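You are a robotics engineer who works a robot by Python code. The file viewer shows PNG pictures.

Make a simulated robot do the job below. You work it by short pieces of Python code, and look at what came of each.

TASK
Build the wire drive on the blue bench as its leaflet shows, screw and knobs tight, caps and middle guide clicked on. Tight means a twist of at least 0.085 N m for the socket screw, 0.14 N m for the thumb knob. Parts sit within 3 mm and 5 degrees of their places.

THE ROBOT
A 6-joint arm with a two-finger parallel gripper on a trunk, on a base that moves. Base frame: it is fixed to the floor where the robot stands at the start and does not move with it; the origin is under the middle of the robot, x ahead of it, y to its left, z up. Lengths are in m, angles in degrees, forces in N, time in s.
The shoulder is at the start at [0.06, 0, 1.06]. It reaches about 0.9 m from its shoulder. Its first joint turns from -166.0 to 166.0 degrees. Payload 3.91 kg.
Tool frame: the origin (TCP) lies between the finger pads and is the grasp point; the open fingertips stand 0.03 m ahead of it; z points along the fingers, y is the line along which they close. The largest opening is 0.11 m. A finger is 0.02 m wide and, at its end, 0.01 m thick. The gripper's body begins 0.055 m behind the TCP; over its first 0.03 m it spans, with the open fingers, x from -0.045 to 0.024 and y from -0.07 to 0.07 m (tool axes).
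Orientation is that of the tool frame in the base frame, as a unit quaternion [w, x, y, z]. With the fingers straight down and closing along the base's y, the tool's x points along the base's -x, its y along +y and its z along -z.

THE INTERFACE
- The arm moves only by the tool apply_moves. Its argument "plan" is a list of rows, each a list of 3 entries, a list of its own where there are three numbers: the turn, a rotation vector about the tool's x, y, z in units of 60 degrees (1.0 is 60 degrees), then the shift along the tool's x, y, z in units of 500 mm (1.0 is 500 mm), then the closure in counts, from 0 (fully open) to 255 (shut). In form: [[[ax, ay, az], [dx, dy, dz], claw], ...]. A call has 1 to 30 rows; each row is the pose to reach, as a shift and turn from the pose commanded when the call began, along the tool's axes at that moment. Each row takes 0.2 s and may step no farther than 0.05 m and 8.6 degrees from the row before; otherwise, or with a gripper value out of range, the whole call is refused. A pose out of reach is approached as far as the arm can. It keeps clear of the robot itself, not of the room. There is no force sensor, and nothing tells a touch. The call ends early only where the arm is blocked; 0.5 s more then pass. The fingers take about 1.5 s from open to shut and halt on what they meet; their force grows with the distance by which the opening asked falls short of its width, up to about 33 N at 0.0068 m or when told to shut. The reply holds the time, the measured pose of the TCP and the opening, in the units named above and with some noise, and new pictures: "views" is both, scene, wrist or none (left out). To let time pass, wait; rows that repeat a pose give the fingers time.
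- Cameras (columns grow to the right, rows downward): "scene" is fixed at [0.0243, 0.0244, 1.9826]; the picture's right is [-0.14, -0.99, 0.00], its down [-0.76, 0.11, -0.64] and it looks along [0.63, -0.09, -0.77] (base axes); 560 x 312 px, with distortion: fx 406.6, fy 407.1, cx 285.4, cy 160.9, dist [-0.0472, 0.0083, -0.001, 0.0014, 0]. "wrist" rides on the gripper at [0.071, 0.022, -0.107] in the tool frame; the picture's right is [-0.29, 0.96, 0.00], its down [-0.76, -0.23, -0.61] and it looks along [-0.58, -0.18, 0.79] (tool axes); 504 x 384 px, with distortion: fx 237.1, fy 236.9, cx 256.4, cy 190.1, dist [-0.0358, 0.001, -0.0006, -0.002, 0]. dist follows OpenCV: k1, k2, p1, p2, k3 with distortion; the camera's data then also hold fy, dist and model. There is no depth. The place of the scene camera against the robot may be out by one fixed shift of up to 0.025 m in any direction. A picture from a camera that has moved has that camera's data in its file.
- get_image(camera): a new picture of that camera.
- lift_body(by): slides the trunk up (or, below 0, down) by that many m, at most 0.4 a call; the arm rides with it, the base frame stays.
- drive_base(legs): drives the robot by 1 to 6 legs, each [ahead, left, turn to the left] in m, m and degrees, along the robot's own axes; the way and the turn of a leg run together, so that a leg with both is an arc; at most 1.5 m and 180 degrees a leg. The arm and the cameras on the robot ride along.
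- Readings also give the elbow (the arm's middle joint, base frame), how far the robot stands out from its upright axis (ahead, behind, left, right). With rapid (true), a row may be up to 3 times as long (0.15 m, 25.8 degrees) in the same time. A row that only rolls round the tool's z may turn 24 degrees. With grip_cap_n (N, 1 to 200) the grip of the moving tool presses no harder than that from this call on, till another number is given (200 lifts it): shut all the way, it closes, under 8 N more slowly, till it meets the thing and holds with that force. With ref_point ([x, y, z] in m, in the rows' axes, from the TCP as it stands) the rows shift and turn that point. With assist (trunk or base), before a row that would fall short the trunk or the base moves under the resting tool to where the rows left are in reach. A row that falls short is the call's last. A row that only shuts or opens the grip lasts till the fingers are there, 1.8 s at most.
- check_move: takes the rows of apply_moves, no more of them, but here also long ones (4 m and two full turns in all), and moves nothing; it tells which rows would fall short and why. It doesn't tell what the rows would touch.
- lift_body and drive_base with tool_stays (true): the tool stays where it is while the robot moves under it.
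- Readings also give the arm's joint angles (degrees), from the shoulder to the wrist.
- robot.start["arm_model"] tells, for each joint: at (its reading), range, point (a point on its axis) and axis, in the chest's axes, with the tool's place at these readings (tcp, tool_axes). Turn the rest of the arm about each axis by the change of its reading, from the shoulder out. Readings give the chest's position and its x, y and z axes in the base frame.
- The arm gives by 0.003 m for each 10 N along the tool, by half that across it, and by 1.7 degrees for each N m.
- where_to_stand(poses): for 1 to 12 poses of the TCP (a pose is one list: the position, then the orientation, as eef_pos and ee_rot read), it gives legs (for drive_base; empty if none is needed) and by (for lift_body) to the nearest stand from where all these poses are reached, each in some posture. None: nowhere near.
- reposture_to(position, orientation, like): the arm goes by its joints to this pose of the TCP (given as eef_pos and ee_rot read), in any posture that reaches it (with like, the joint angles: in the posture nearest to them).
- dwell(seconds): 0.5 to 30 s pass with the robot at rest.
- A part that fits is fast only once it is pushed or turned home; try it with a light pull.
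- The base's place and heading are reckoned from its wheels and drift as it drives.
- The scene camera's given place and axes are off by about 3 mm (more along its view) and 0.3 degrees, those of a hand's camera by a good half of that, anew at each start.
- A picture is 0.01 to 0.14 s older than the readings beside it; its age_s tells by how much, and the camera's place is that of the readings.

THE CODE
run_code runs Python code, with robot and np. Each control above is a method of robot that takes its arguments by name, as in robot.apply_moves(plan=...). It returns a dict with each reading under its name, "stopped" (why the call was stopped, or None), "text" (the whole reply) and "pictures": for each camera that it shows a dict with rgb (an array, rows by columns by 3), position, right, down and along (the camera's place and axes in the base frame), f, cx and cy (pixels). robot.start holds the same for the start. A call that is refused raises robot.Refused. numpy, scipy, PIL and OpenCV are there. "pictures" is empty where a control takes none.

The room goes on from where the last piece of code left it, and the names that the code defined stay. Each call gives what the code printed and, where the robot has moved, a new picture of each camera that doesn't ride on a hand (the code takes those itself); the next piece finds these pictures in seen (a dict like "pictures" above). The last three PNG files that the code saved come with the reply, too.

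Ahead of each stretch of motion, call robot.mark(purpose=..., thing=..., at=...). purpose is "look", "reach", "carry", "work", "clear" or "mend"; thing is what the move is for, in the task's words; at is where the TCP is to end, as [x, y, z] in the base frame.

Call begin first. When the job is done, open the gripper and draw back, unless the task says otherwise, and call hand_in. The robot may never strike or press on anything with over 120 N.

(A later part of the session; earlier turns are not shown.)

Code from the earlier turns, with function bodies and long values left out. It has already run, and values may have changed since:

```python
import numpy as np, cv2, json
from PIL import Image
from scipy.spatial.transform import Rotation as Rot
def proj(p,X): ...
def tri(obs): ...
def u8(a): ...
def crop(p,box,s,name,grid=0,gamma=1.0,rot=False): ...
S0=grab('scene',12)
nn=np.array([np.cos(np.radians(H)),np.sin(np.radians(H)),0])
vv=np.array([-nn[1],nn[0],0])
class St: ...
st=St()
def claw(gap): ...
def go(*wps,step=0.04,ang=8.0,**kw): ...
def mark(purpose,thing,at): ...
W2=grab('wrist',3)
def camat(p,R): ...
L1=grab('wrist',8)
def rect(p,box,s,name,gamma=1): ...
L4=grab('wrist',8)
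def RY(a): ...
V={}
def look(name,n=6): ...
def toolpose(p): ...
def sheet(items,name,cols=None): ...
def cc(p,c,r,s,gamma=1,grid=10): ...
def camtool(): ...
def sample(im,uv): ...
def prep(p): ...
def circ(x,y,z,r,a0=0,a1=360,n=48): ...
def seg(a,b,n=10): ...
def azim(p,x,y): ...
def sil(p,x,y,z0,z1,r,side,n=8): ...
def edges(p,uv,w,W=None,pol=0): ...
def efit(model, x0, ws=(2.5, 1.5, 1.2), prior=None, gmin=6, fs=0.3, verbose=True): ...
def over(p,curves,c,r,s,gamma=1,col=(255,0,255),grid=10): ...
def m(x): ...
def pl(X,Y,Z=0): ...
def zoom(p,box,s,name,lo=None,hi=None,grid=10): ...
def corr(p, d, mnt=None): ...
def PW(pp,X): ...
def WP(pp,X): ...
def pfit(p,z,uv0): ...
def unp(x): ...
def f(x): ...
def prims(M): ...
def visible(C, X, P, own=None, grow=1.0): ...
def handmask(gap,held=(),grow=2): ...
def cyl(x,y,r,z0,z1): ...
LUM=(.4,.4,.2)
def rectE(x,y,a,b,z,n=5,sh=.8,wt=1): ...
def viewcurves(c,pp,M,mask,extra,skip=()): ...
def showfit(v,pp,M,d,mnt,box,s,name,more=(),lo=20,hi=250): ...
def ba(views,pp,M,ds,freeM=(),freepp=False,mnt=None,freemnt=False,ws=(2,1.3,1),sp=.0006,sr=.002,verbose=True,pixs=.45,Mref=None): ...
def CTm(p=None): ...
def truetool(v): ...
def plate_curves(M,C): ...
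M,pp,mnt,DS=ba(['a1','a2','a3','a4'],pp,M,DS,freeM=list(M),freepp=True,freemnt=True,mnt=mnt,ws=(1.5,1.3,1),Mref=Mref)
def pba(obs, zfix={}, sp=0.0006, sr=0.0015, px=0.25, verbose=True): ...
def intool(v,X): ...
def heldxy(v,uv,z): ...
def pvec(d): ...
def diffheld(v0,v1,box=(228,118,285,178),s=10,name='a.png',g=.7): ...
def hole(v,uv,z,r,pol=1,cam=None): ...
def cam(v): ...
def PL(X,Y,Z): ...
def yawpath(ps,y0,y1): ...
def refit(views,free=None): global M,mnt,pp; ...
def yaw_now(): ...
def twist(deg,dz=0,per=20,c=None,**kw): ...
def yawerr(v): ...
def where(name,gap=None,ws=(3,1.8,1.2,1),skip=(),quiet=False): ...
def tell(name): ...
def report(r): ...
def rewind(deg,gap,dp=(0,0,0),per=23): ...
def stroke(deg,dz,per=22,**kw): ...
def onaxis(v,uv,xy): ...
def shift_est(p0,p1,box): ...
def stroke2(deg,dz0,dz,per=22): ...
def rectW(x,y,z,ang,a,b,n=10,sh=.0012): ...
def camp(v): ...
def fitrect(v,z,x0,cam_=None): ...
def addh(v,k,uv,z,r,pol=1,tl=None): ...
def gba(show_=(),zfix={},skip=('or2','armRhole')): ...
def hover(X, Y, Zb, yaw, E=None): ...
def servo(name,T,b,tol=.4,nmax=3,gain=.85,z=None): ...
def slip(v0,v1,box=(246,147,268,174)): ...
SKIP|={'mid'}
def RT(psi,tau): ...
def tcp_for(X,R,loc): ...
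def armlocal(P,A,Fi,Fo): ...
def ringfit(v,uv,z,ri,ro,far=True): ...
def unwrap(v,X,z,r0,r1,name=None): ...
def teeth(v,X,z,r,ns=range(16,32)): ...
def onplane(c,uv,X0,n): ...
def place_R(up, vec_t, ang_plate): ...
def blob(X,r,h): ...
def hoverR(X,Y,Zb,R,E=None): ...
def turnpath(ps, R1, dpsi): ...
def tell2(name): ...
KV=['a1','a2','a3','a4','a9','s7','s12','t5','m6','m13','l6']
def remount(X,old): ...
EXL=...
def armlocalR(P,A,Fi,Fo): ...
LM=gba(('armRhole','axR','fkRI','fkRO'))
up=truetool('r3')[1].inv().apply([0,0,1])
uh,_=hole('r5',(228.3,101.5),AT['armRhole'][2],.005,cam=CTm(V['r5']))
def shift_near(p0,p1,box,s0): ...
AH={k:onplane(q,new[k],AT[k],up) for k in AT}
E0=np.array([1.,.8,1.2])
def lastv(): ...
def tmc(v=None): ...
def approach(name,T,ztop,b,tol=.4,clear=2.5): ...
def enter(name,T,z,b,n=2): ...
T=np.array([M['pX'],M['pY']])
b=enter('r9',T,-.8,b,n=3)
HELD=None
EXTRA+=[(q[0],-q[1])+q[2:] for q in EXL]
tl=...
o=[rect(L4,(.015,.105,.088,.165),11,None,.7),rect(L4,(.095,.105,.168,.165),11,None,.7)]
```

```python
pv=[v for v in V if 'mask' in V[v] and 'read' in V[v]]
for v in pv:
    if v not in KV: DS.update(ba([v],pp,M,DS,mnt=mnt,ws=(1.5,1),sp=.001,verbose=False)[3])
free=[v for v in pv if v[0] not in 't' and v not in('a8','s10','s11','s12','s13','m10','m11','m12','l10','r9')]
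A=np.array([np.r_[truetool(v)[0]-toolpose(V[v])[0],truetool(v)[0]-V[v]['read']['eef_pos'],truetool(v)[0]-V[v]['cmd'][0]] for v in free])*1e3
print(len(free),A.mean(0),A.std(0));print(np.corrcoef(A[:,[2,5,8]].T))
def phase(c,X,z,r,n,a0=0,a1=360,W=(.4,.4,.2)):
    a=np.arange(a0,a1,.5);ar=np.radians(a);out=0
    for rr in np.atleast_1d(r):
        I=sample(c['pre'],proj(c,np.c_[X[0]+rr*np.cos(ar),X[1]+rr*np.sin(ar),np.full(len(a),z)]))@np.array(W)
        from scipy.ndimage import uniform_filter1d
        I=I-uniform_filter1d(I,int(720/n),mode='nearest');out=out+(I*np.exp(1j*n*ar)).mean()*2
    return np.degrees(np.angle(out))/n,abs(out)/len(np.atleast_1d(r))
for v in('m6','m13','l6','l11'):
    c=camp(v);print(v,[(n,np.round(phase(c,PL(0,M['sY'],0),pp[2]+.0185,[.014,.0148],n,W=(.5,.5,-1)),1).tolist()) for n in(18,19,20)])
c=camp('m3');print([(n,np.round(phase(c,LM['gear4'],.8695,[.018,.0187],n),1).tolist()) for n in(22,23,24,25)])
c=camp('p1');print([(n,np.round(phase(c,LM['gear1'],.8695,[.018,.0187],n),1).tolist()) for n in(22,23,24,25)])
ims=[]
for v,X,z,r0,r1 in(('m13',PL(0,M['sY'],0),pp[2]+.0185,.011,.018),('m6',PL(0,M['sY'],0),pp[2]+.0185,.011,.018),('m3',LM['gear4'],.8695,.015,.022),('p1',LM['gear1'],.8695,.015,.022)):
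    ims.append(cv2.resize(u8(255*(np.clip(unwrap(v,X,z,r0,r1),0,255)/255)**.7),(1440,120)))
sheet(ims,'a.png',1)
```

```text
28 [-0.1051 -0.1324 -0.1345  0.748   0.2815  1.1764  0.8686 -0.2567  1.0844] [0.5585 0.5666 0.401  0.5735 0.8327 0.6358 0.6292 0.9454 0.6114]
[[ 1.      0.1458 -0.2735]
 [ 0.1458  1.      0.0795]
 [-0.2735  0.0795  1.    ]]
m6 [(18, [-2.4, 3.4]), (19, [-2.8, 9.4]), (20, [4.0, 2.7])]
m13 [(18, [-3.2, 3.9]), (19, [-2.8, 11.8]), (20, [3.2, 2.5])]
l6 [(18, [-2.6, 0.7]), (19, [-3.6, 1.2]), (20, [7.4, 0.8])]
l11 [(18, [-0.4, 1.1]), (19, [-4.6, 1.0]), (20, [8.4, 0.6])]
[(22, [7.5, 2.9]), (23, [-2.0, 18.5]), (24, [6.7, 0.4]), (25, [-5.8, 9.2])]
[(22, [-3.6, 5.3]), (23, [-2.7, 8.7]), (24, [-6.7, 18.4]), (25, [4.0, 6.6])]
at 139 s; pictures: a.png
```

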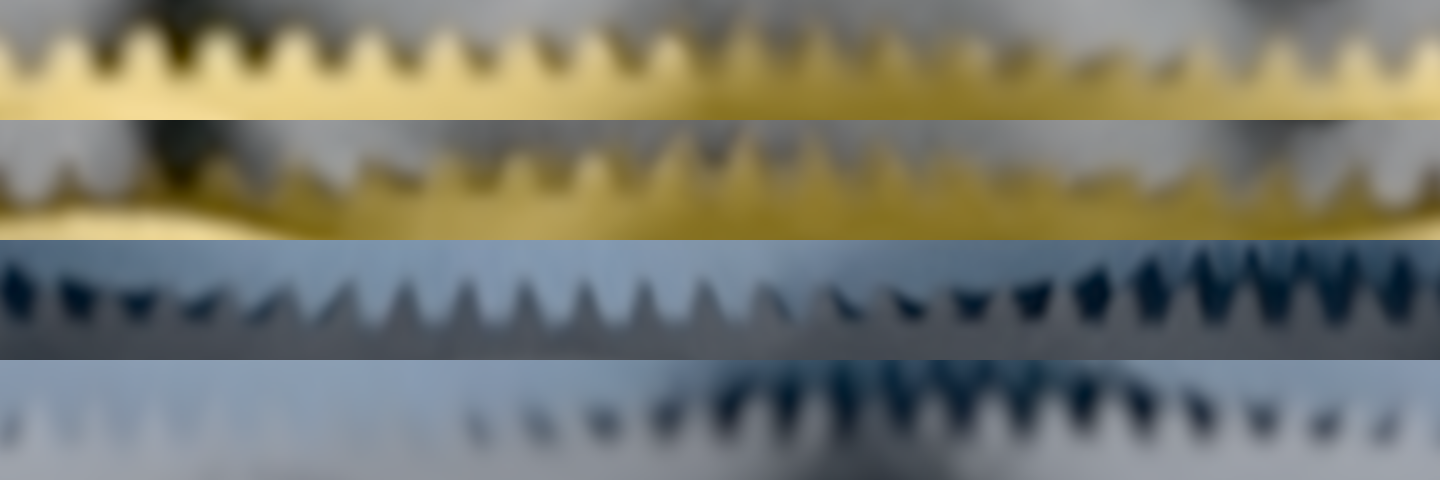

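```python
def benchlook(name):
    p=look(name);zc=toolpose(p)[0][2]
    z=.55*(zc-.00013)+.2*(p['read']['eef_pos'][2]+.00118)+.25*(p['cmd'][0][2]+.00108)
    DS[name]=np.array([0,0,z-zc,0,0,0]);return p
def fitround(v,X0,rings,ws=(4,2.5,1.5,1.2),mask=None):
    # rings: (r, opts, half-arc about the near side or None)
    c=camp(v);z=X0[2];az=azim(c,*X0[:2])
    def m(x):
        o=[]
        for i,(r,op,arc) in enumerate(rings):
            for a0,a1 in (arc or [(-180,174)]):
                op=dict(op)
                if mask is not None: op['mask']=lambda uv:mask[np.clip(np.round(uv[:,1]).astype(int),0,383),np.clip(np.round(uv[:,0]).astype(int),0,503)]==0
                o.append((c,circ(x[0],x[1],z,x[2+i],az+a0,az+a1,max(6,int((a1-a0)/6))),op))
        return o
    r0=np.array([r[0] for r in rings])
    x=efit(m,np.r_[X0[:2],r0],ws=ws,gmin=3,verbose=False,prior=lambda x:(x[2:]-r0)/.0003*.5)
    X=np.r_[x[:2],z];im=over(c,[it[1] for it in m(x)],proj(c,X),36,7,.6)
    return X,x[2:],im
def coarse(v,X0,rings,R=.008):
    c=camp(v);best=None;a=np.radians(np.arange(0,360,15));cs=np.c_[np.cos(a),np.sin(a),0*a]
    for dx in np.arange(-R,R+1e-6,.0008):
        for dy in np.arange(-R,R+1e-6,.0008):
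            X=X0+[dx,dy,0];s=0
            for r,op,arc in rings:
                if arc: continue
                uv=proj(c,np.r_[X+cs*(r-.0009),X+cs*(r+.0009)]);I=sample(c['pre'],uv)@np.array(op.get('W',LUM));d=I[24:]-I[:24]
                d=d*op['pol'] if op.get('pol') else np.abs(d);s+=np.minimum(d,25).mean()
            if best is None or s>best[0]: best=(s,X)
    return best[1]
def pick(name,X0,R,rings,ztool,gap,path=None,dpsi=0,hov=.012,cap=200,gap2=None,close=True,ytol=.0012):
    X0=np.array(X0,float);zl=np.array([0,.0002,ztool]);tg=tcp_for(X0,R,zl)-[.0009,-.0003,.0011]
    h=tg+[0,0,.03-ztool+hov]
    w=turnpath((path or [])+[h],R,dpsi);w[0]['c']=claw(gap)
    go(*w,step=.045,quiet=True);benchlook(name+'h')
    X,rr,im0=fitround(name+'h',coarse(name+'h',X0,rings),rings,ws=(2,1.5,1.2));t=truetool(name+'h')[0]
    print('hover: part',X,'moved',np.round((X-X0)*1e3,1),'r',np.round(rr*1e3,2),'err',np.round((t-st.p)*1e3,1))
    e=.5*(t-st.p)+.5*np.array([.0009,-.0003,.0011])
    tg=tcp_for(X,R,zl)-e
    go(dict(p=tg+[0,0,.03-ztool+.002],c=claw(gap2 or gap)),dict(p=tg),quiet=True);benchlook(name+'d')
    mk=handmask(st.last['finger_gap'],grow=1)
    X,rr,im1=fitround(name+'d',X,rings,mask=mk);loc=intool(name+'d',X);print('down: in tool',np.round(loc*1e3,2),'r',np.round(rr*1e3,2))
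    if not close: sheet([im0,im1],'a.png');return X
    ws_=[dict(p=st.p+st.R.apply([0,loc[1]-.0002,0])*.8)] if abs(loc[1]-.0002)>ytol else []
    go(*ws_,dict(c=255),grip_cap_n=cap);benchlook(name+'g')
    t,Rt=truetool(name+'g');mk=handmask(st.last['finger_gap'],grow=1)
    X1,rr,im2=fitround(name+'g',np.r_[(t+Rt.apply([loc[0],.0002,loc[2]]))[:2],X[2]],rings,ws=(2,1.5,1.2),mask=mk);loc2=intool(name+'g',X1);print('grip: in tool',np.round(loc2*1e3,2),'r',np.round(rr*1e3,2))
    sheet([im0,im1,im2],'a.png')
    return dict(loc=loc2,locd=loc,up=Rt.inv().apply([0,0,1]),X=X1,Xd=X)
GR=[(.0051,dict(W=LUM,pol=1),None)]
ZG=.8815
mark('reach','gear',np.r_[LM['gear1'][:2],.902])
g1=pick('g1',np.r_[LM['gear1'][:2],ZG],RY(90),GR,.0205,.03,path=[st.p+.1*nn-.08*vv+[0,0,.01]],dpsi=-109)
```

```text
hover: part [0.932  0.0206 0.8815] moved [ 0.8 -1.6  0. ] r [5.1] err [ 1.  -0.9  1. ]
down: in tool [ 1.22 -2.47 19.76] r [5.14]
  t 144.5 gap 0.0175 q7 -87.7 eef-cmd [-1.3 -0.7 -0.6] 
grip: in tool [ 1.21  0.2  19.97] r [5.1]
at 145 s; pictures: scene, a.png
```

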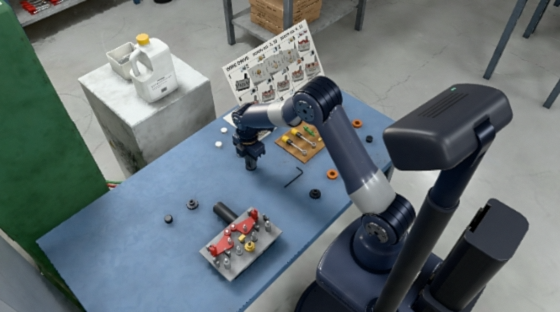

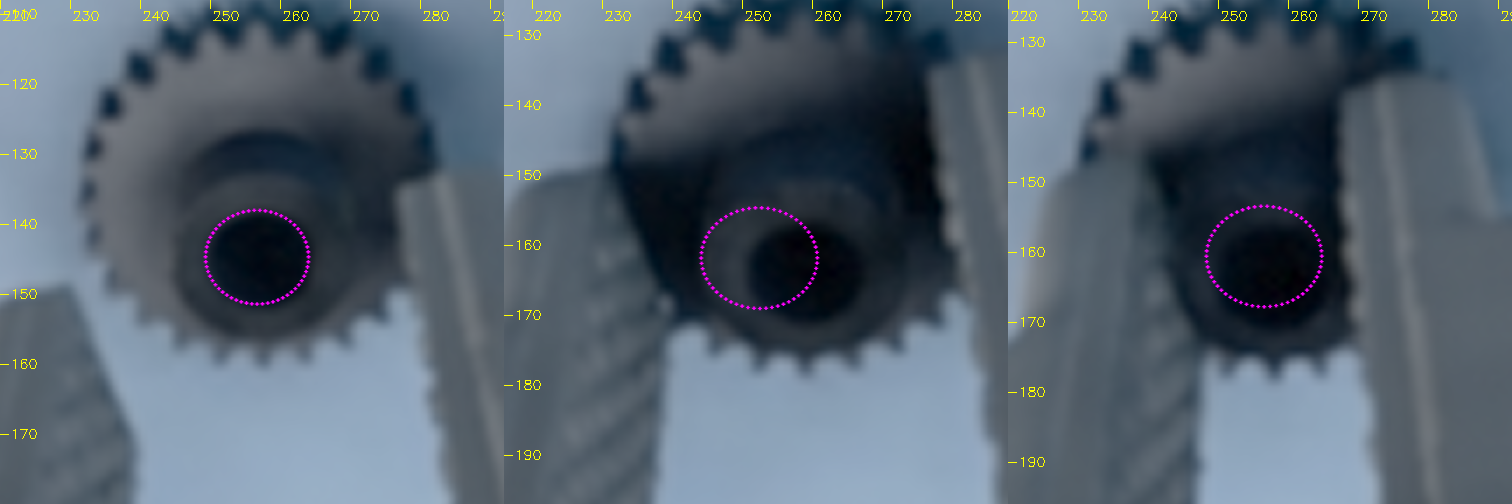

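```python
from scipy.ndimage import spline_filter
def campg(v,g=.45):
    c=cam(v);im=255*(np.clip(V[v]['rgb'],0,255)/255)**g;c['pre']=np.stack([spline_filter(im[...,i].astype(float),3) for i in range(3)],-1);return c
_camp=camp
GAM=1.0
def camp(v): return _camp(v) if GAM==1 else campg(v,GAM)
def gearcurve(x,y,z,ph,a0,a1,r0=.0182,amp=.0013,n=24):
    a=np.radians(np.arange(a0,a1,1.25));r=r0+amp*np.cos(n*(a-ph));return np.c_[x+r*np.cos(a),y+r*np.sin(a),np.full(len(a),z)]
def gearphase(v,X,dz=.012):
    c=campg(v,.6);az=azim(c,*X[:2]);z=X[2]-dz
    p1,a1=phase(c,X,z,[.0175,.0182],24,az-60,az+30);p2,a2=phase(c,X,z,[.018,.0187],24,az+150,az+210)
    p2=(p2+7.5+7.5)%15-7.5
    print('tooth phase near %.1f (%.0f) far %.1f (%.0f)'%(p1,a1,p2,a2))
    return np.degrees(np.angle(a1*np.exp(24j*np.radians(p1))+min(a2,a1)*np.exp(24j*np.radians(p2))))/24
GAM=.45;tl=[]
for v in('g1h','g1d','g1g'):
    t,Rt=truetool(v);X,rr,im=fitround(v,coarse(v,np.r_[t[:2],ZG],GR,.005),GR,ws=(1.5,1.2,1));ph=gearphase(v,X);print(v,X,intool(v,X)*1e3,rr,ph)
    tl.append(over(cam(v),[circ(*X,rr[0],n=24),gearcurve(X[0],X[1],ZG-.012,np.radians(ph),0,360)],proj(cam(v),X)-[0,12],36,7.5,.5))
sheet(tl,'a.png')
```

```text
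tooth phase near -3.8 (4) far 5.7 (4)
g1h [0.9304 0.0218 0.8815] [-0.8822  0.8564 41.9296] [0.0051] -6.548901917608872
tooth phase near 1.4 (12) far -0.1 (18)
g1d [0.9316 0.0232 0.8815] [-1.1155 -1.1081 19.7537] [0.0052] 0.6288543757779269
tooth phase near -4.5 (14) far 5.0 (23)
g1g [0.9337 0.0229 0.8815] [-0.6441  1.5696 19.9595] [0.0051] -7.266751857903163
at 145 s; pictures: a.png
```

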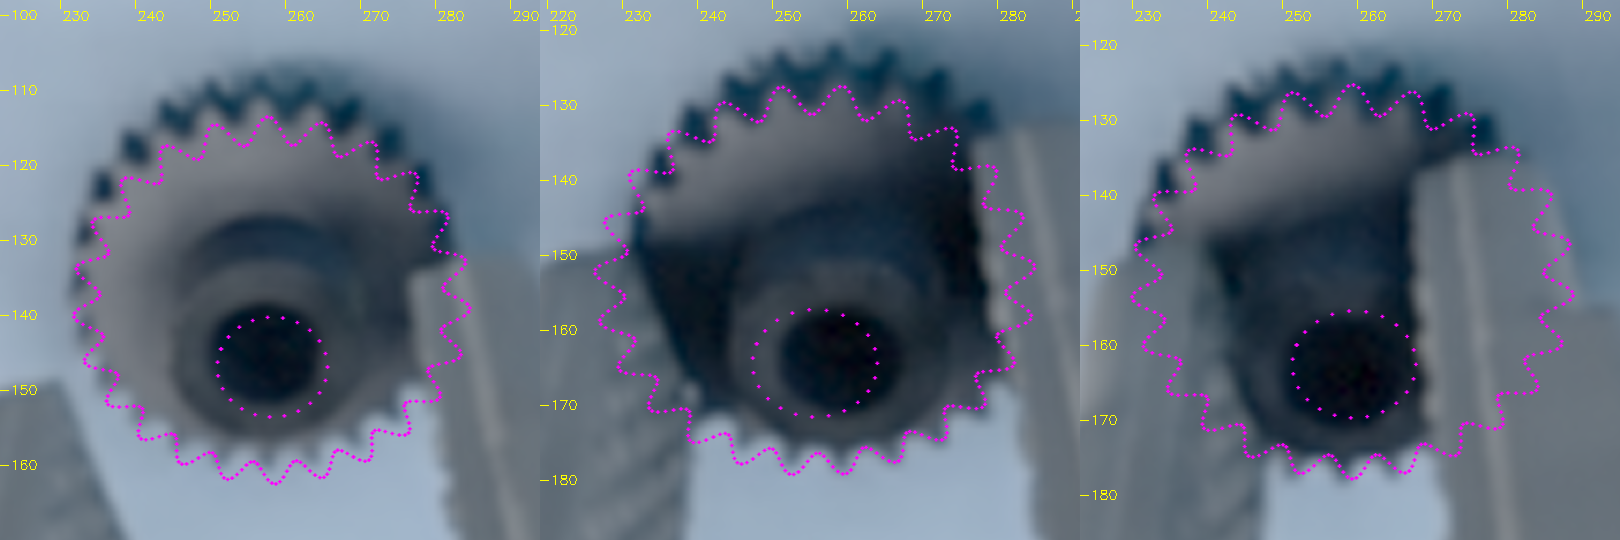

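```python
def fitround(v,X0,rings,ws=(2,1.5,1.2),mask=None):
    c=camp(v);z=X0[2];az=azim(c,*X0[:2])
    def m(x):
        o=[]
        for i,(r,op,arc) in enumerate(rings):
            for a0,a1 in (arc or [(-180,174)]):
                op2=dict(op);op2['pol']=-op.get('pol',0)
                if mask is not None: op2['mask']=lambda uv:mask[np.clip(np.round(uv[:,1]).astype(int),0,383),np.clip(np.round(uv[:,0]).astype(int),0,503)]==0
                o.append((c,circ(x[0],x[1],z,x[2+i],az+a0,az+a1,max(6,int((a1-a0)/6))),op2))
        return o
    r0=np.array([r[0] for r in rings])
    x=efit(m,np.r_[X0[:2],r0],ws=ws,gmin=3,verbose=False,prior=lambda x:(x[2:]-r0)/.0003*.5)
    X=np.r_[x[:2],z];im=over(c,[it[1] for it in m(x)],proj(c,X),36,7,.6)
    return X,x[2:],im
tl=[]
for v in('g1h','g1d','g1g'):
    t,Rt=truetool(v);X,rr,im=fitround(v,coarse(v,np.r_[t[:2],ZG],GR,.005),GR,mask=handmask(V[v]['read']['finger_gap'],grow=1));ph=gearphase(v,X);print(v,X,intool(v,X)*1e3,rr,ph)
    tl.append(over(cam(v),[circ(*X,rr[0],n=24),gearcurve(X[0],X[1],ZG-.012,np.radians(ph),0,360)],proj(cam(v),X)-[0,12],36,7.5,.5))
sheet(tl,'a.png')
```

```text
tooth phase near -6.9 (19) far -7.0 (18)
g1h [0.9316 0.0208 0.8815] [ 0.6275  0.5642 41.9376] [0.0051] -6.923724264212409
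tooth phase near -6.7 (12) far -6.7 (23)
g1d [0.9297 0.0221 0.8815] [-1.446   1.0294 19.7563] [0.0051] -6.688534989797283
tooth phase near -7.1 (13) far -7.0 (22)
g1g [0.9343 0.024  0.8815] [-1.1843  0.4429 19.9556] [0.0052] -7.031924496799046
at 145 s; pictures: a.png
```

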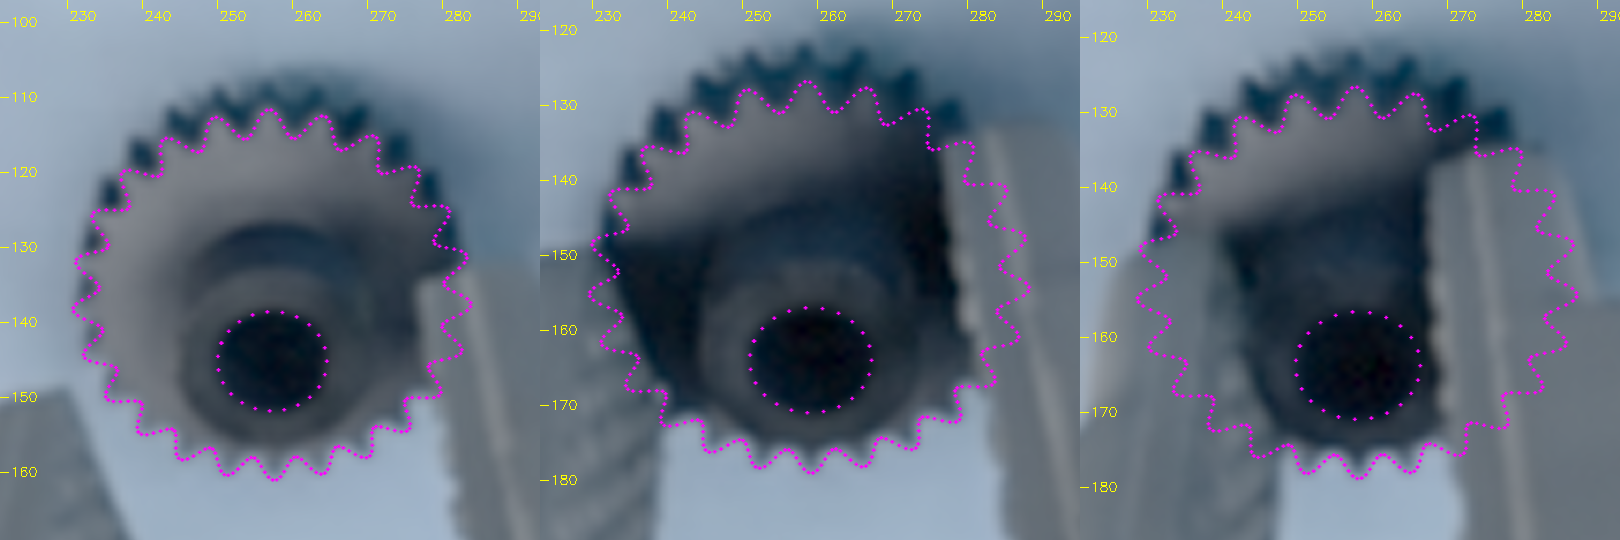

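```python
GAM=1
def mesh_phase(c0,ph0,n0,c1,n1):
    th=np.degrees(np.arctan2(c1[1]-c0[1],c1[0]-c0[0]))+np.degrees(pp[3])-90
    f0=(th-ph0)/(360/n0);return (th+180-(.5-f0)*360/n1+180/n1)%(360/n1)-180/n1
def setheld(v,X,h,rs):
    global HELD,up
    t,Rt=truetool(v);loc=intool(v,X);up=Rt.inv().apply([0,0,1])
    HELD=dict(top=loc-up*h,h=0,mask=[blob(loc-up*a,r,b_-a) for r,a,b_ in rs],pts=dict(top=loc),Rg=Rt)
def carry(T,Zb,dyaw,path=None,via=()):
    R1=Rot.from_euler('z',dyaw,degrees=True)*HELD['Rg']*Rot.from_rotvec(BIAS)
    tg=hoverR(T[0],T[1],Zb,R1)
    d=st.p-tg;d[2]=0;L=np.linalg.norm(d);d/=L
    ps=[st.p+[0,0,.03]]+list(via)+[tg+d*min(.14,L*.6)+[0,0,.03],tg+d*.03+[0,0,.014],tg] if path is None else path+[tg]
    go(*turnpath(ps,R1,dyaw),step=.045,quiet=True)
BIAS=np.zeros(3)
PHP=-2.8;FL=np.array([-M['aX'],M['aY']]);FR=np.array([M['aX'],M['aY']])
phFL=mesh_phase((0,M['sY']),PHP,19,FL,24);phFR=mesh_phase((0,M['sY']),PHP,19,FR,24);print(phFL,phFR)
setheld('g1g',X,.0223,[(.02,.012,.0223),(.009,0,.012)])
E0=np.array([1.2,.6,1.2])
mark('carry','gear',PL(FL[0],FL[1],52))
carry(FL,56,(phFL-ph)%15)
b=where('g1a');showfit('g1a',pp,M,DS['g1a'],mnt,(60,0,420,240),4,'a.png');
```

```text
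0.9007130006540933 -7.032797955872638
g1a tool [-27.09 -23.51  96.24] true-cmd [ 3.05  0.   -0.82] tilt [ 0.06 -0.29] yawerr -0.17 d [0.7 0.2 0.7] HELD [-28.26 -24.32  53.99]
at 148 s; pictures: scene, a.png
```

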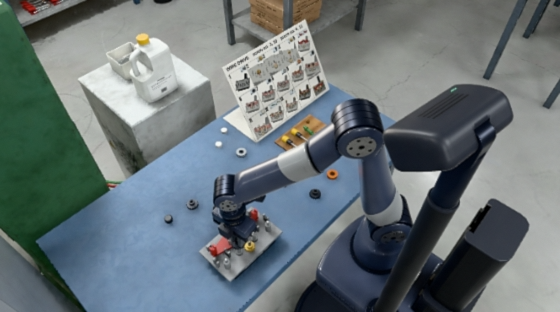

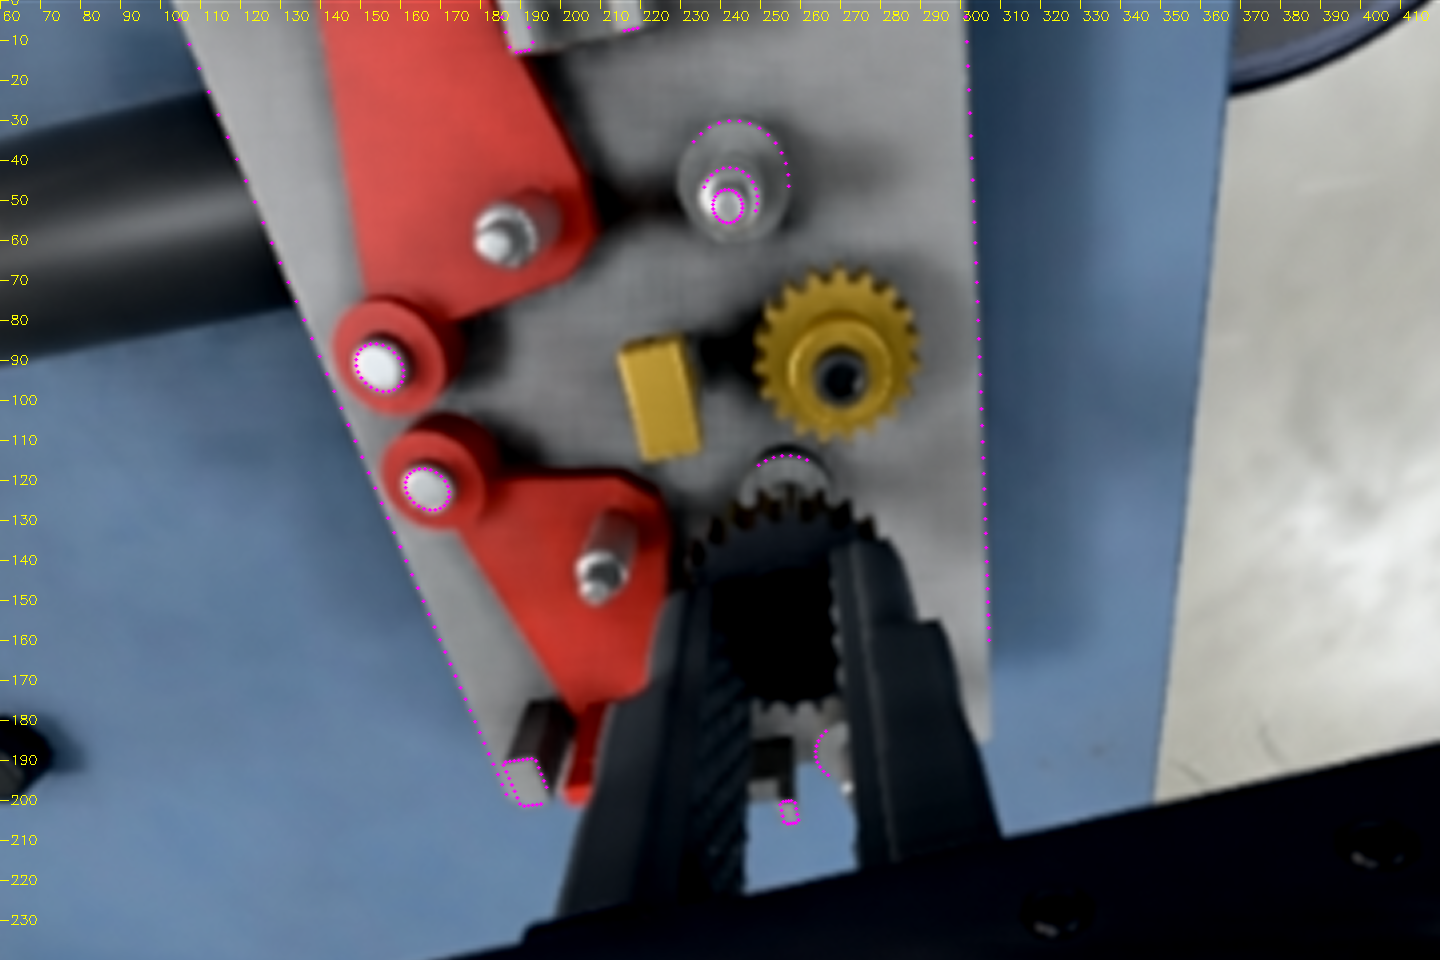

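```python
print('pinion phase',phase(camp('g1a'),PL(0,M['sY'],0),pp[2]+.0185,[.014,.0148],19,W=(.5,.5,-1)))
for nm,o in(('L',[('g1a',(208.5,148.3)),('r10',(175,134.2)),('l11',(257.3,131.8))]),('R',[('g1a',(183,60.8)),('r10',(256.8,138))])):
    X_,res=tri([(cam(v),u) for v,u in o]);print('rear axle',nm,WP(pp,X_),res)
b=approach('g1b',FL,M['aSZ']+1,b,tol=.45)
if np.linalg.norm(b[:2]-FL)<.6: b=enter('g1c',FL,25,b)
```

```text
pinion phase (np.float64(-2.7191969473712296), np.float64(11.574590656168082))
rear axle L [-30.0809  13.9983  40.0094] [array([ 0. , -0.1]), array([-0.3, -0.1]), array([ 0.2, -0. ])]
rear axle R [30.7578 13.191  40.2911] [array([0. , 0.1]), array([ 0.1, -0. ])]
g1b tool [-28.84 -22.91  75.64] true-cmd [ 2.23  0.06 -0.29] tilt [ 0.22 -0.31] yawerr -0.17 d [ 1.3 -0.5  0. ] HELD [-29.9  -23.72  33.38]
g1c tool [-28.65 -22.41  67.53] true-cmd [ 2.45  0.44 -0.02] tilt [ 0.13 -0.35] yawerr -0.15 d [-1.   0.8 -0.4] HELD [-29.77 -23.26  25.27]
   z lag 0.27
at 149 s; pictures: scene
```

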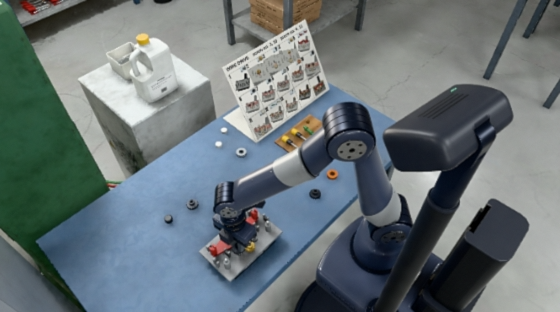

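```python
b=enter('g1e',FL,16,b)
if b[2]<17: b=enter('g1f',FL,7,b)
Image.fromarray(cc(V[lastv()],(260,135),50,8,.55)).save('a.png')
```

```text
g1e tool [-28.66 -22.46  59.34] true-cmd [2.54 0.55 1.07] tilt [ 0.11 -0.28] yawerr -0.13 d [ 0.2 -1.  -0.5] HELD [-29.8  -23.26  17.09]
   z lag 1.09
at 150 s; pictures: scene, a.png
```

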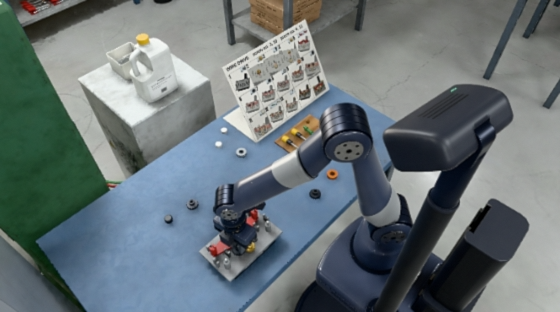

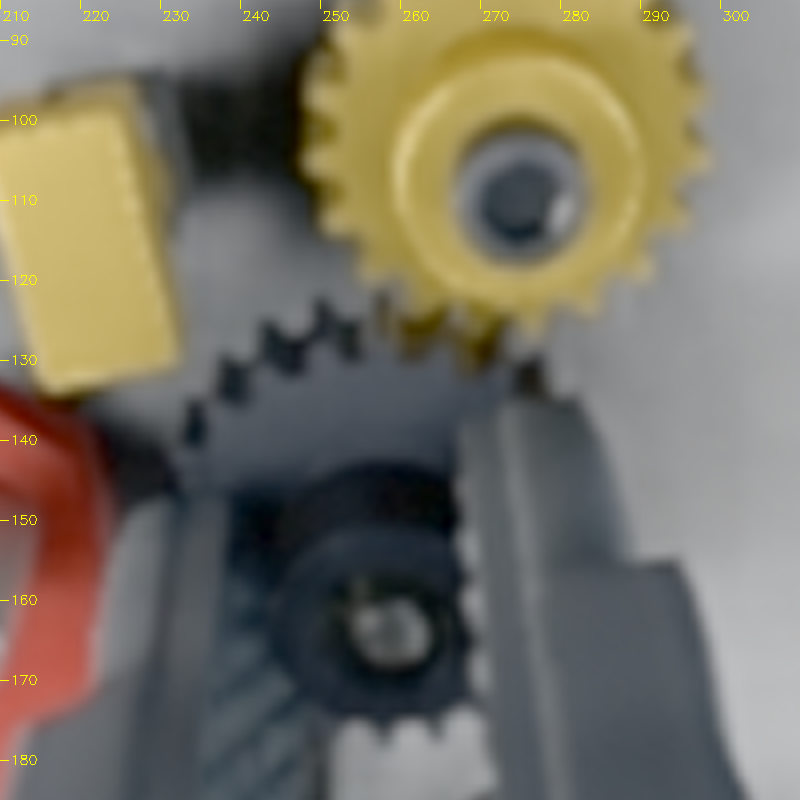

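```python
b=enter('g1f',FL,13.5,b)
if b[2]<15: b=enter('g1i',FL,7,b)
Image.fromarray(cc(V[lastv()],(260,135),50,8,.55)).save('a.png')
```

```text
g1f tool [-29.1  -22.67  57.13] true-cmd [2.19 0.51 2.44] tilt [ 0.25 -0.35] yawerr -0.15 d [ 0.9 -0.2  1.2] HELD [-30.14 -23.52  14.87]
   z lag 1.38
g1i tool [-28.89 -22.75  51.58] true-cmd [2.28 0.43 4.77] tilt [ 0.08 -0.2 ] yawerr -0.13 d [ 0.3 -2.   0.2] HELD [-30.05 -23.49   9.33]
   z lag 2.33
at 152 s; pictures: scene, a.png
```

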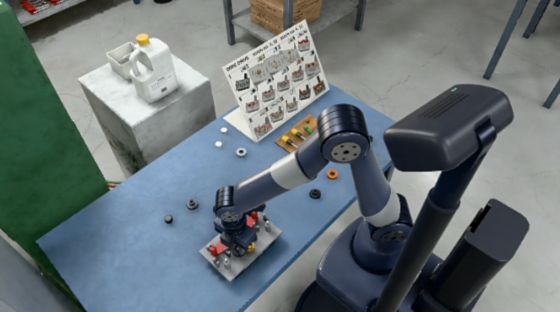

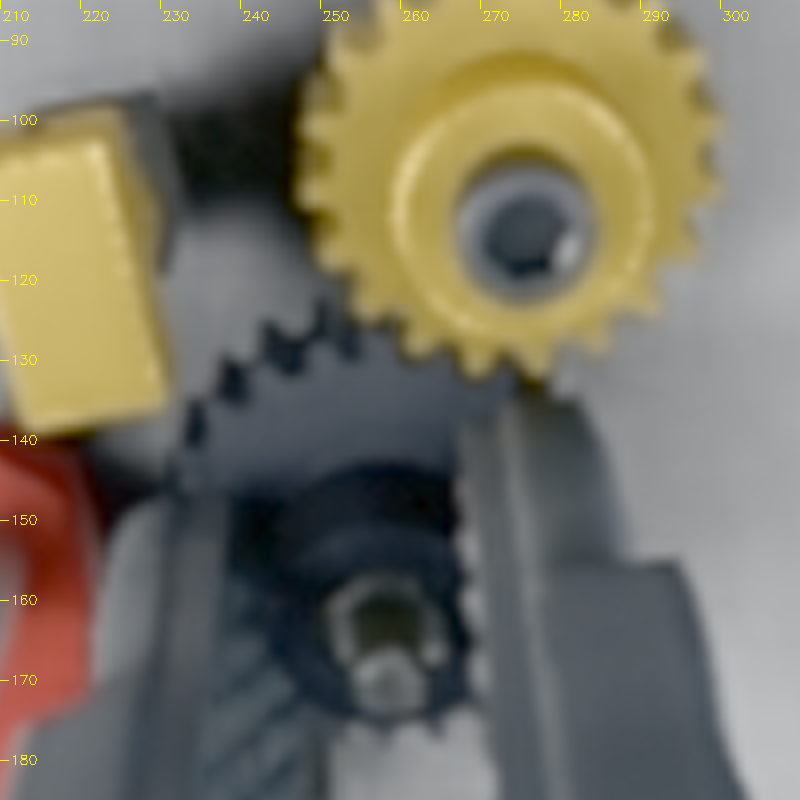

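```python
def release(thing,gap,rise=.04,unload=None,name=None):
    global HELD
    e=tmc();u=max(0,e[2]-1.4) if unload is None else unload
    mark('clear',thing,st.p+[0,0,rise])
    go(dict(p=st.p+pvec([0,0,u*.8]),c=claw(gap),n=2),dict(p=st.p+[0,0,rise+u*1e-3]),quiet=True);HELD=None
    if name: where(name)
def pick(name,X0,R,rings,ztool,gap,path=None,dpsi=0,hov=.012,cap=200,gap2=None,gam=1,tol=.0012):
    global GAM
    X0=np.array(X0,float);zl=np.array([0,.0002,ztool]);Eb=np.array([.0009,-.0003,.0011]);tg=tcp_for(X0,R,zl)-Eb
    h=tg+[0,0,.03-ztool+hov]
    w=turnpath((path or [])+[h],R,dpsi);w[0]['c']=claw(gap)
    go(*w,step=.045,quiet=True);benchlook(name+'h');GAM=gam
    try:
        X,rr,im0=fitround(name+'h',coarse(name+'h',X0,rings),rings,mask=handmask(st.last['finger_gap'],grow=1));t=truetool(name+'h')[0]
        print('hover: part',X,'moved',np.round((X-X0)*1e3,1),'r',np.round(rr*1e3,2),'err',np.round((t-st.p)*1e3,1))
        sheet([im0],'a.png');assert abs(rr[0]-rings[0][0])<.0005
        e=.4*(t-st.p)+.6*Eb;tg=tcp_for(.7*X+.3*X0,R,zl)-e
        go(dict(p=tg+[0,0,.03-ztool+.002],c=claw(gap2 or gap)),dict(p=tg),quiet=True);benchlook(name+'d')
        mk=handmask(st.last['finger_gap'],grow=1)
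        X,rr,im1=fitround(name+'d',coarse(name+'d',X,rings,.004),rings,mask=mk);loc=intool(name+'d',X);print('down: in tool',np.round(loc*1e3,2),'r',np.round(rr*1e3,2))
        sheet([im0,im1],'a.png');assert abs(rr[0]-rings[0][0])<.0005
        ws_=[dict(p=st.p+st.R.apply([loc[0],loc[1]-.0002,0])*.8)] if abs(loc[1]-.0002)>tol or abs(loc[0])>.002 else []
        go(*ws_,dict(c=255),grip_cap_n=cap);benchlook(name+'g')
        t,Rt=truetool(name+'g');mk=handmask(st.last['finger_gap'],grow=1)
        X1,rr,im2=fitround(name+'g',coarse(name+'g',np.r_[(t+Rt.apply(zl))[:2],X[2]],rings,.0032),rings,mask=mk);loc2=intool(name+'g',X1);print('grip: in tool',np.round(loc2*1e3,2),'r',np.round(rr*1e3,2))
        sheet([im0,im1,im2],'a.png')
    finally: GAM=1
    return X1
release('gear',.024)
EXTRA+=[('c',FL[0],FL[1],19.7,8,19.6),('c',FL[0],FL[1],9,8,31.6)];SKIP|={'axcolL','axshL'}
mark('reach','gear',np.r_[LM['gear3'][:2],.902])
X=pick('g2',np.r_[LM['gear3'][:2],ZG],RY(90),GR,.0205,.03,path=[PL(60,-25,105),PL(150,-25,100)],dpsi=90-yaw_now(),gam=.45)
ph=gearphase('g2g',X);print(ph)
```

```text
hover: part [ 0.784  -0.1775  0.8815] moved [-0.2  0.6  0. ] r [4.94] err [-0.3 -0.7  2.7]
down: in tool [-0.69  1.21 19.76] r [5.04]
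  t 157.4 gap 0.0175 q7 -98.2 eef-cmd [0.7 0.5 1.9] 
grip: in tool [-0.67  0.38 20.98] r [5.17]
tooth phase near 6.4 (12) far 6.4 (14)
6.389690827605286
at 157 s; pictures: scene, a.png
```

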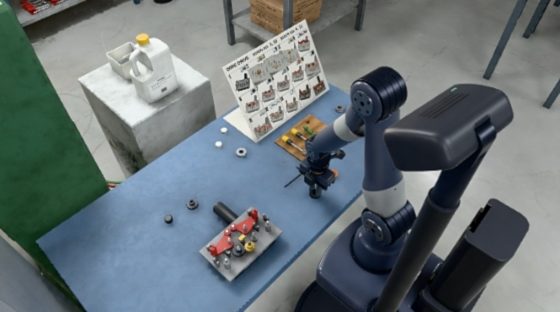

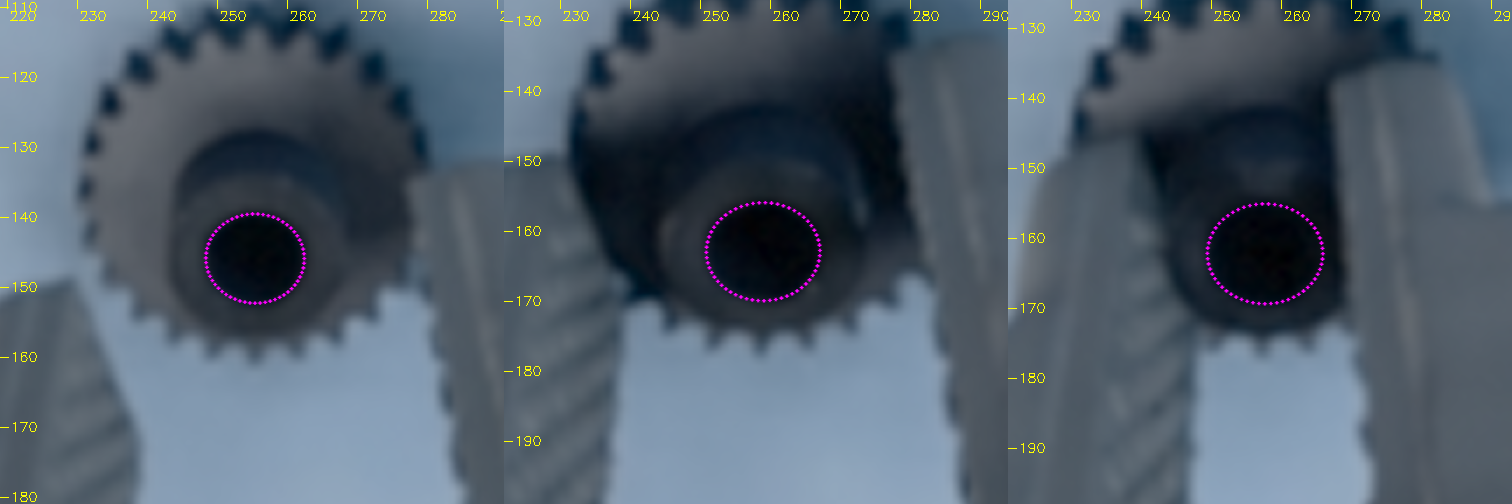

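```python
def put_gear(name,T,dyaw,via=(),sh=30.2,tol=.45):
    mark('carry','gear',PL(T[0],T[1],52))
    carry(T,48,dyaw,via=via);b=where(name+'a')
    return feed_gear(name,T,b,sh,tol)
def feed_gear(name,T,b,sh=30.2,tol=.45):
    b=approach(name+'b',T,sh+1.5,b,tol=tol)
    if np.linalg.norm(b[:2]-T)>.65: return b
    b=enter(name+'c',T,26,b)
    if b[2]>27.8: return b
    b=enter(name+'e',T,15.5,b,n=3)
    if b[2]>18: return b
    return enter(name+'f',T,7.8,b)
setheld('g2g',X,.0223,[(.02,.012,.0223),(.009,0,.012)])
b=put_gear('g2',FR,(phFR-ph+7.5)%15-7.5,via=[PL(190,-24,100)])
Image.fromarray(cc(V[lastv()],(260,150),50,8,.55)).save('a.png')
```

```text
g2a tool [ 32.14 -24.67  92.65] true-cmd [ 2.8  -0.9   2.57] tilt [-0.01 -0.13] yawerr 0.03 d [-0.7  0.5 -0.5] HELD [ 31.4  -25.21  49.37]
g2b tool [ 30.5  -23.32  77.23] true-cmd [ 1.97 -0.62  1.77] tilt [ 0.03 -0.13] yawerr -0.03 d [ 0.1 -1.  -0.4] HELD [ 29.79 -23.86  33.95]
g2c tool [ 30.37 -22.46  69.22] true-cmd [1.74 0.05 1.71] tilt [ 0.06 -0.32] yawerr 0.01 d [-0.1  0.1  0.5] HELD [ 29.67 -23.14  25.94]
   z lag -0.06
g2e tool [ 30.61 -22.67  58.68] true-cmd [1.82 0.07 1.61] tilt [-0.09 -0.2 ] yawerr 0.01 d [1.  0.  0.8] HELD [ 29.81 -23.26  15.4 ]
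   z lag -0.1
g2f tool [ 30.34 -22.6   52.09] true-cmd [1.47 0.3  2.62] tilt [ 0.02 -0.26] yawerr 0.02 d [0.9 0.5 0.6] HELD [ 29.62 -23.23   8.81]
   z lag 1.01
at 164 s; pictures: scene, a.png
```

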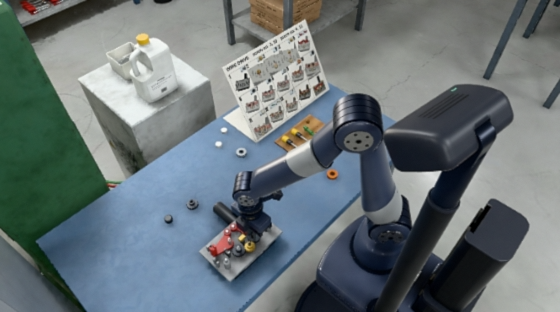

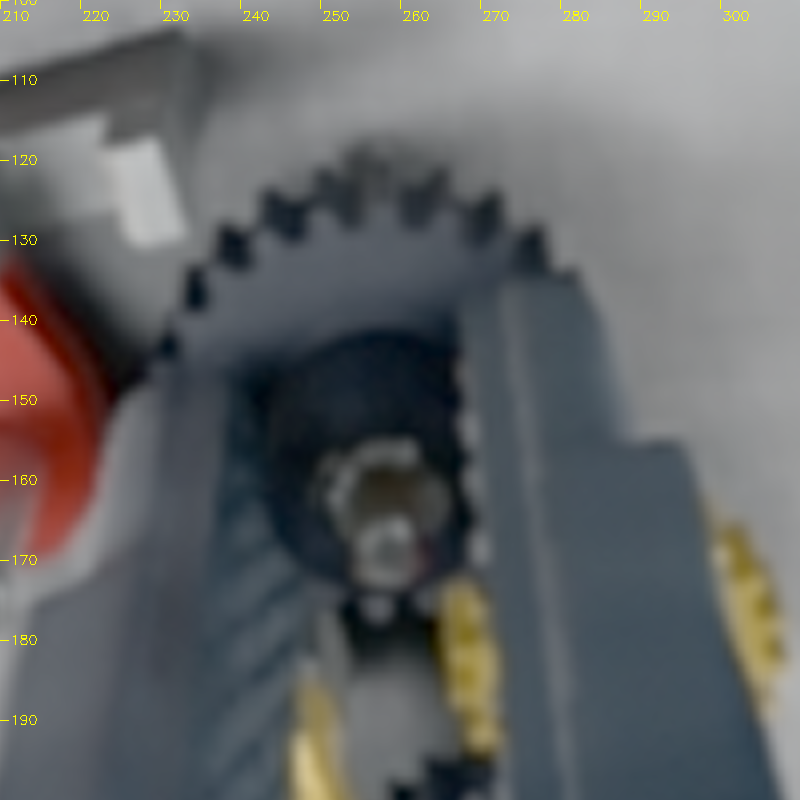

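```python
EXTRA+=[('c',FR[0],FR[1],19.7,8,19.6),('c',FR[0],FR[1],9,8,31.6)];SKIP|={'axcolR','axshR'}
release('gear',.024,rise=.05,name='g2r')
crop(V['g2r'],(120,40,340,230),6,'b.png',10,.6)
mark('reach','gear',np.r_[LM['gear2'][:2],.902])
X=pick('g3',np.r_[.799,.2265,ZG],RY(90),GR,.0205,.03,path=[PL(15,70,105),PL(0,170,75)],dpsi=90-yaw_now(),gam=.45)
ph=gearphase('g3g',X);print(ph)
```

```text
g2r tool [ 29.9  -20.52 101.21] true-cmd [1.03 2.38 0.52] tilt [-0.02 -0.23] yawerr 0.02 d [ 0.3  0.6 -0.4]
hover: part [0.799  0.228  0.8815] moved [0.  1.5 0. ] r [5.] err [ 2.  -0.6  0.4]
down: in tool [-0.06  0.04 20.3 ] r [5.11]
  t 168.9 gap 0.0175 q7 -63.7 eef-cmd [-0.3  0.6 -0.8] 
grip: in tool [ 0.1   0.37 20.16] r [5.15]
tooth phase near -7.2 (11) far -7.1 (20)
-7.15061477254977
at 169 s; pictures: scene, b.png, a.png
```

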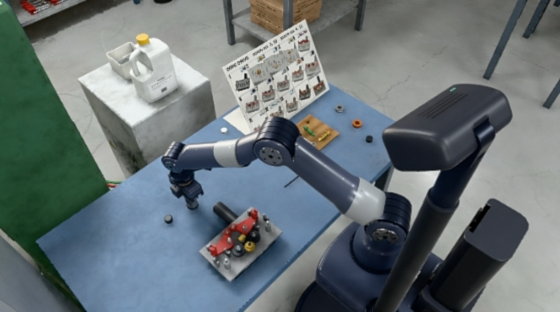

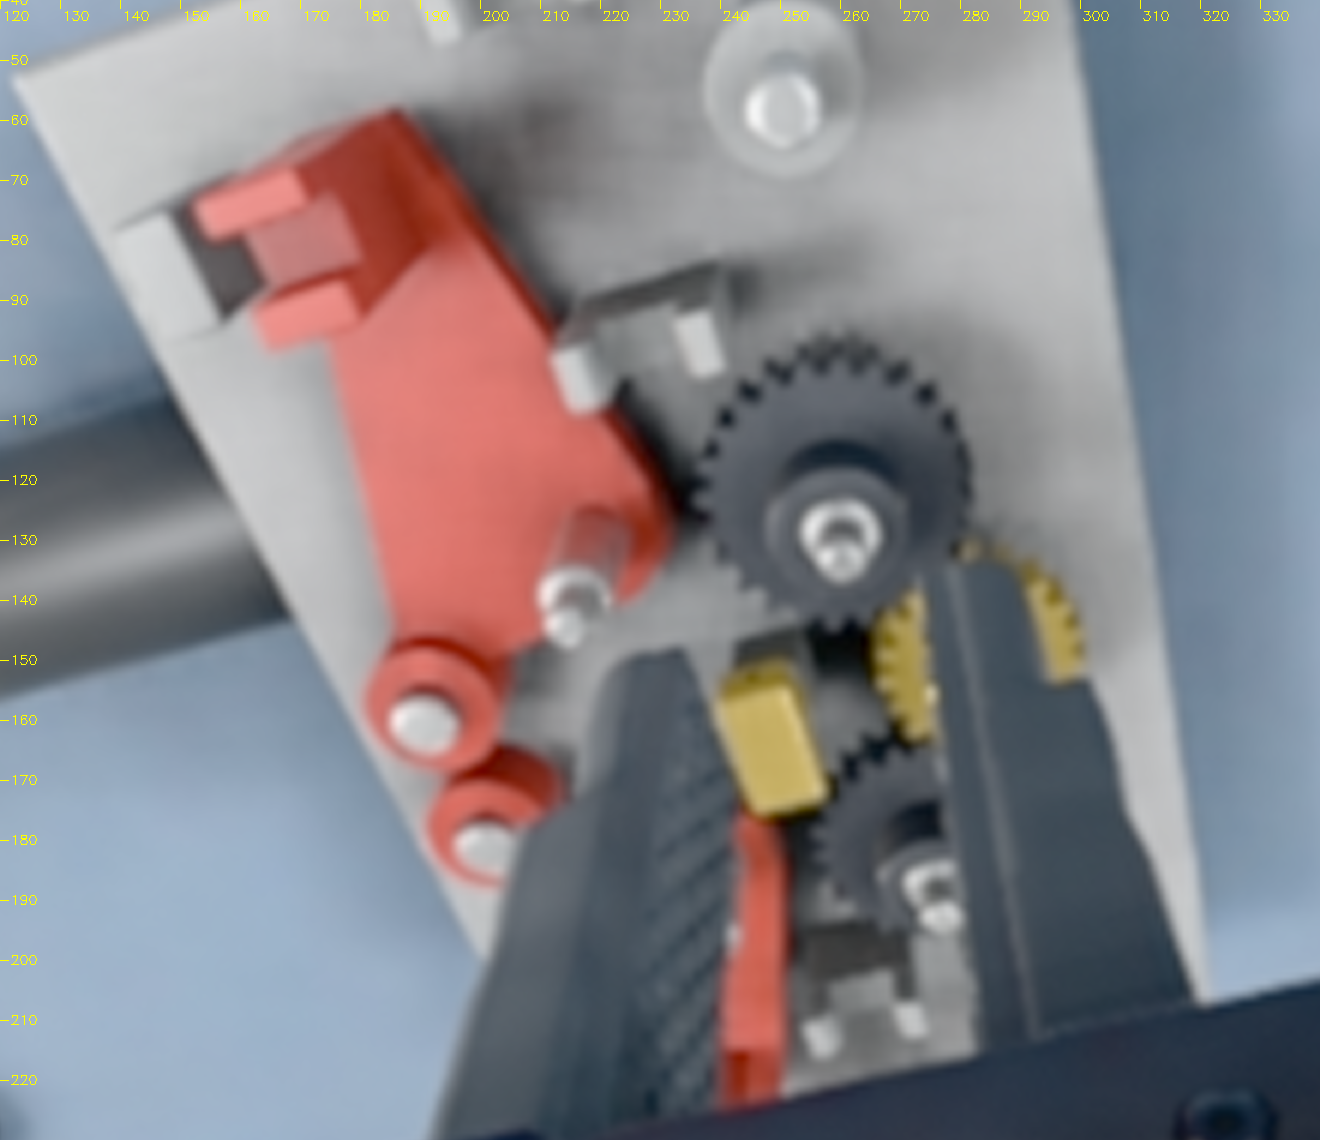

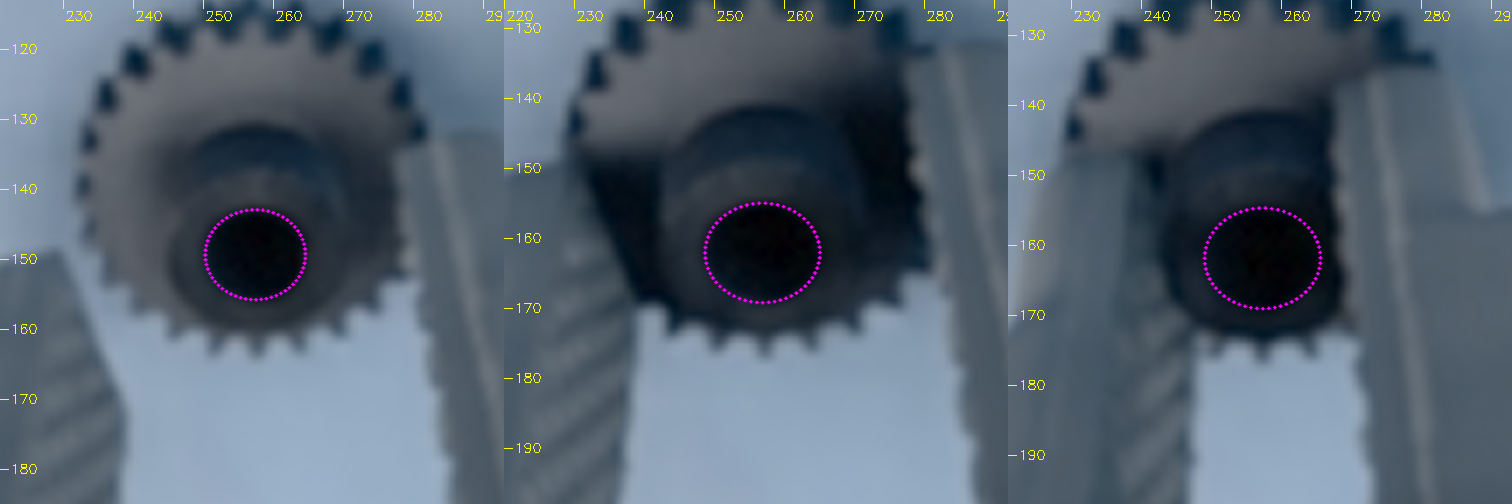

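```python
setheld('g3g',X,.0223,[(.02,.012,.0223),(.009,0,.012)])
print('FR phase',gearphase('g2r',PL(FR[0],FR[1],31.2)),phFR)
RLx=np.array([-30.1,14.0]);RRx=np.array([30.75,13.2])
need=mesh_phase(FL,phFL,24,RLx,24);dy=(need-ph+7.5)%15-7.5;print(need,dy)
R1=Rot.from_euler('z',dy,degrees=True)*HELD['Rg']
mark('carry','gear',PL(RLx[0],RLx[1],52))
go(*turnpath([st.p+[0,0,.035],hoverR(-25,120,62,R1),hoverR(-38,48,60,R1)],R1,dy),step=.045,quiet=True)
b=where('g3v');print('FL phase',gearphase('g3v',PL(FL[0],FL[1],31.2)),phFL)
o=over(camp('g3v'),[PW(pp,circ(*RLx,40,2.3,n=16)),PW(pp,circ(*RLx,31,4.4,n=16)),PW(pp,circ(*RRx,40,2.3,n=16))]+[gearcurve(*PL(*c_,0)[:2],pp[2]+.0192,np.radians(p_),0,360) for c_,p_ in((FL,phFL),(FR,phFR))],(310,95),(95,85),8,.6);Image.fromarray(o).save('a.png')
```

```text
tooth phase near -6.5 (19) far -1.7 (9)
FR phase -5.251390534321461 -7.032797955872638
-5.0997946958135 2.0508200767362688
g3v tool [-39.44  48.05 104.56] true-cmd [-0.04  0.27  3.3 ] tilt [ 0.6  -0.38] yawerr -0.23 d [-0.6 -0.7 -0.4] HELD [-38.99  47.42  62.1 ]
tooth phase near 1.5 (15) far -0.3 (21)
FL phase 0.5930088528349319 0.9007130006540933
at 171 s; pictures: scene, a.png
```

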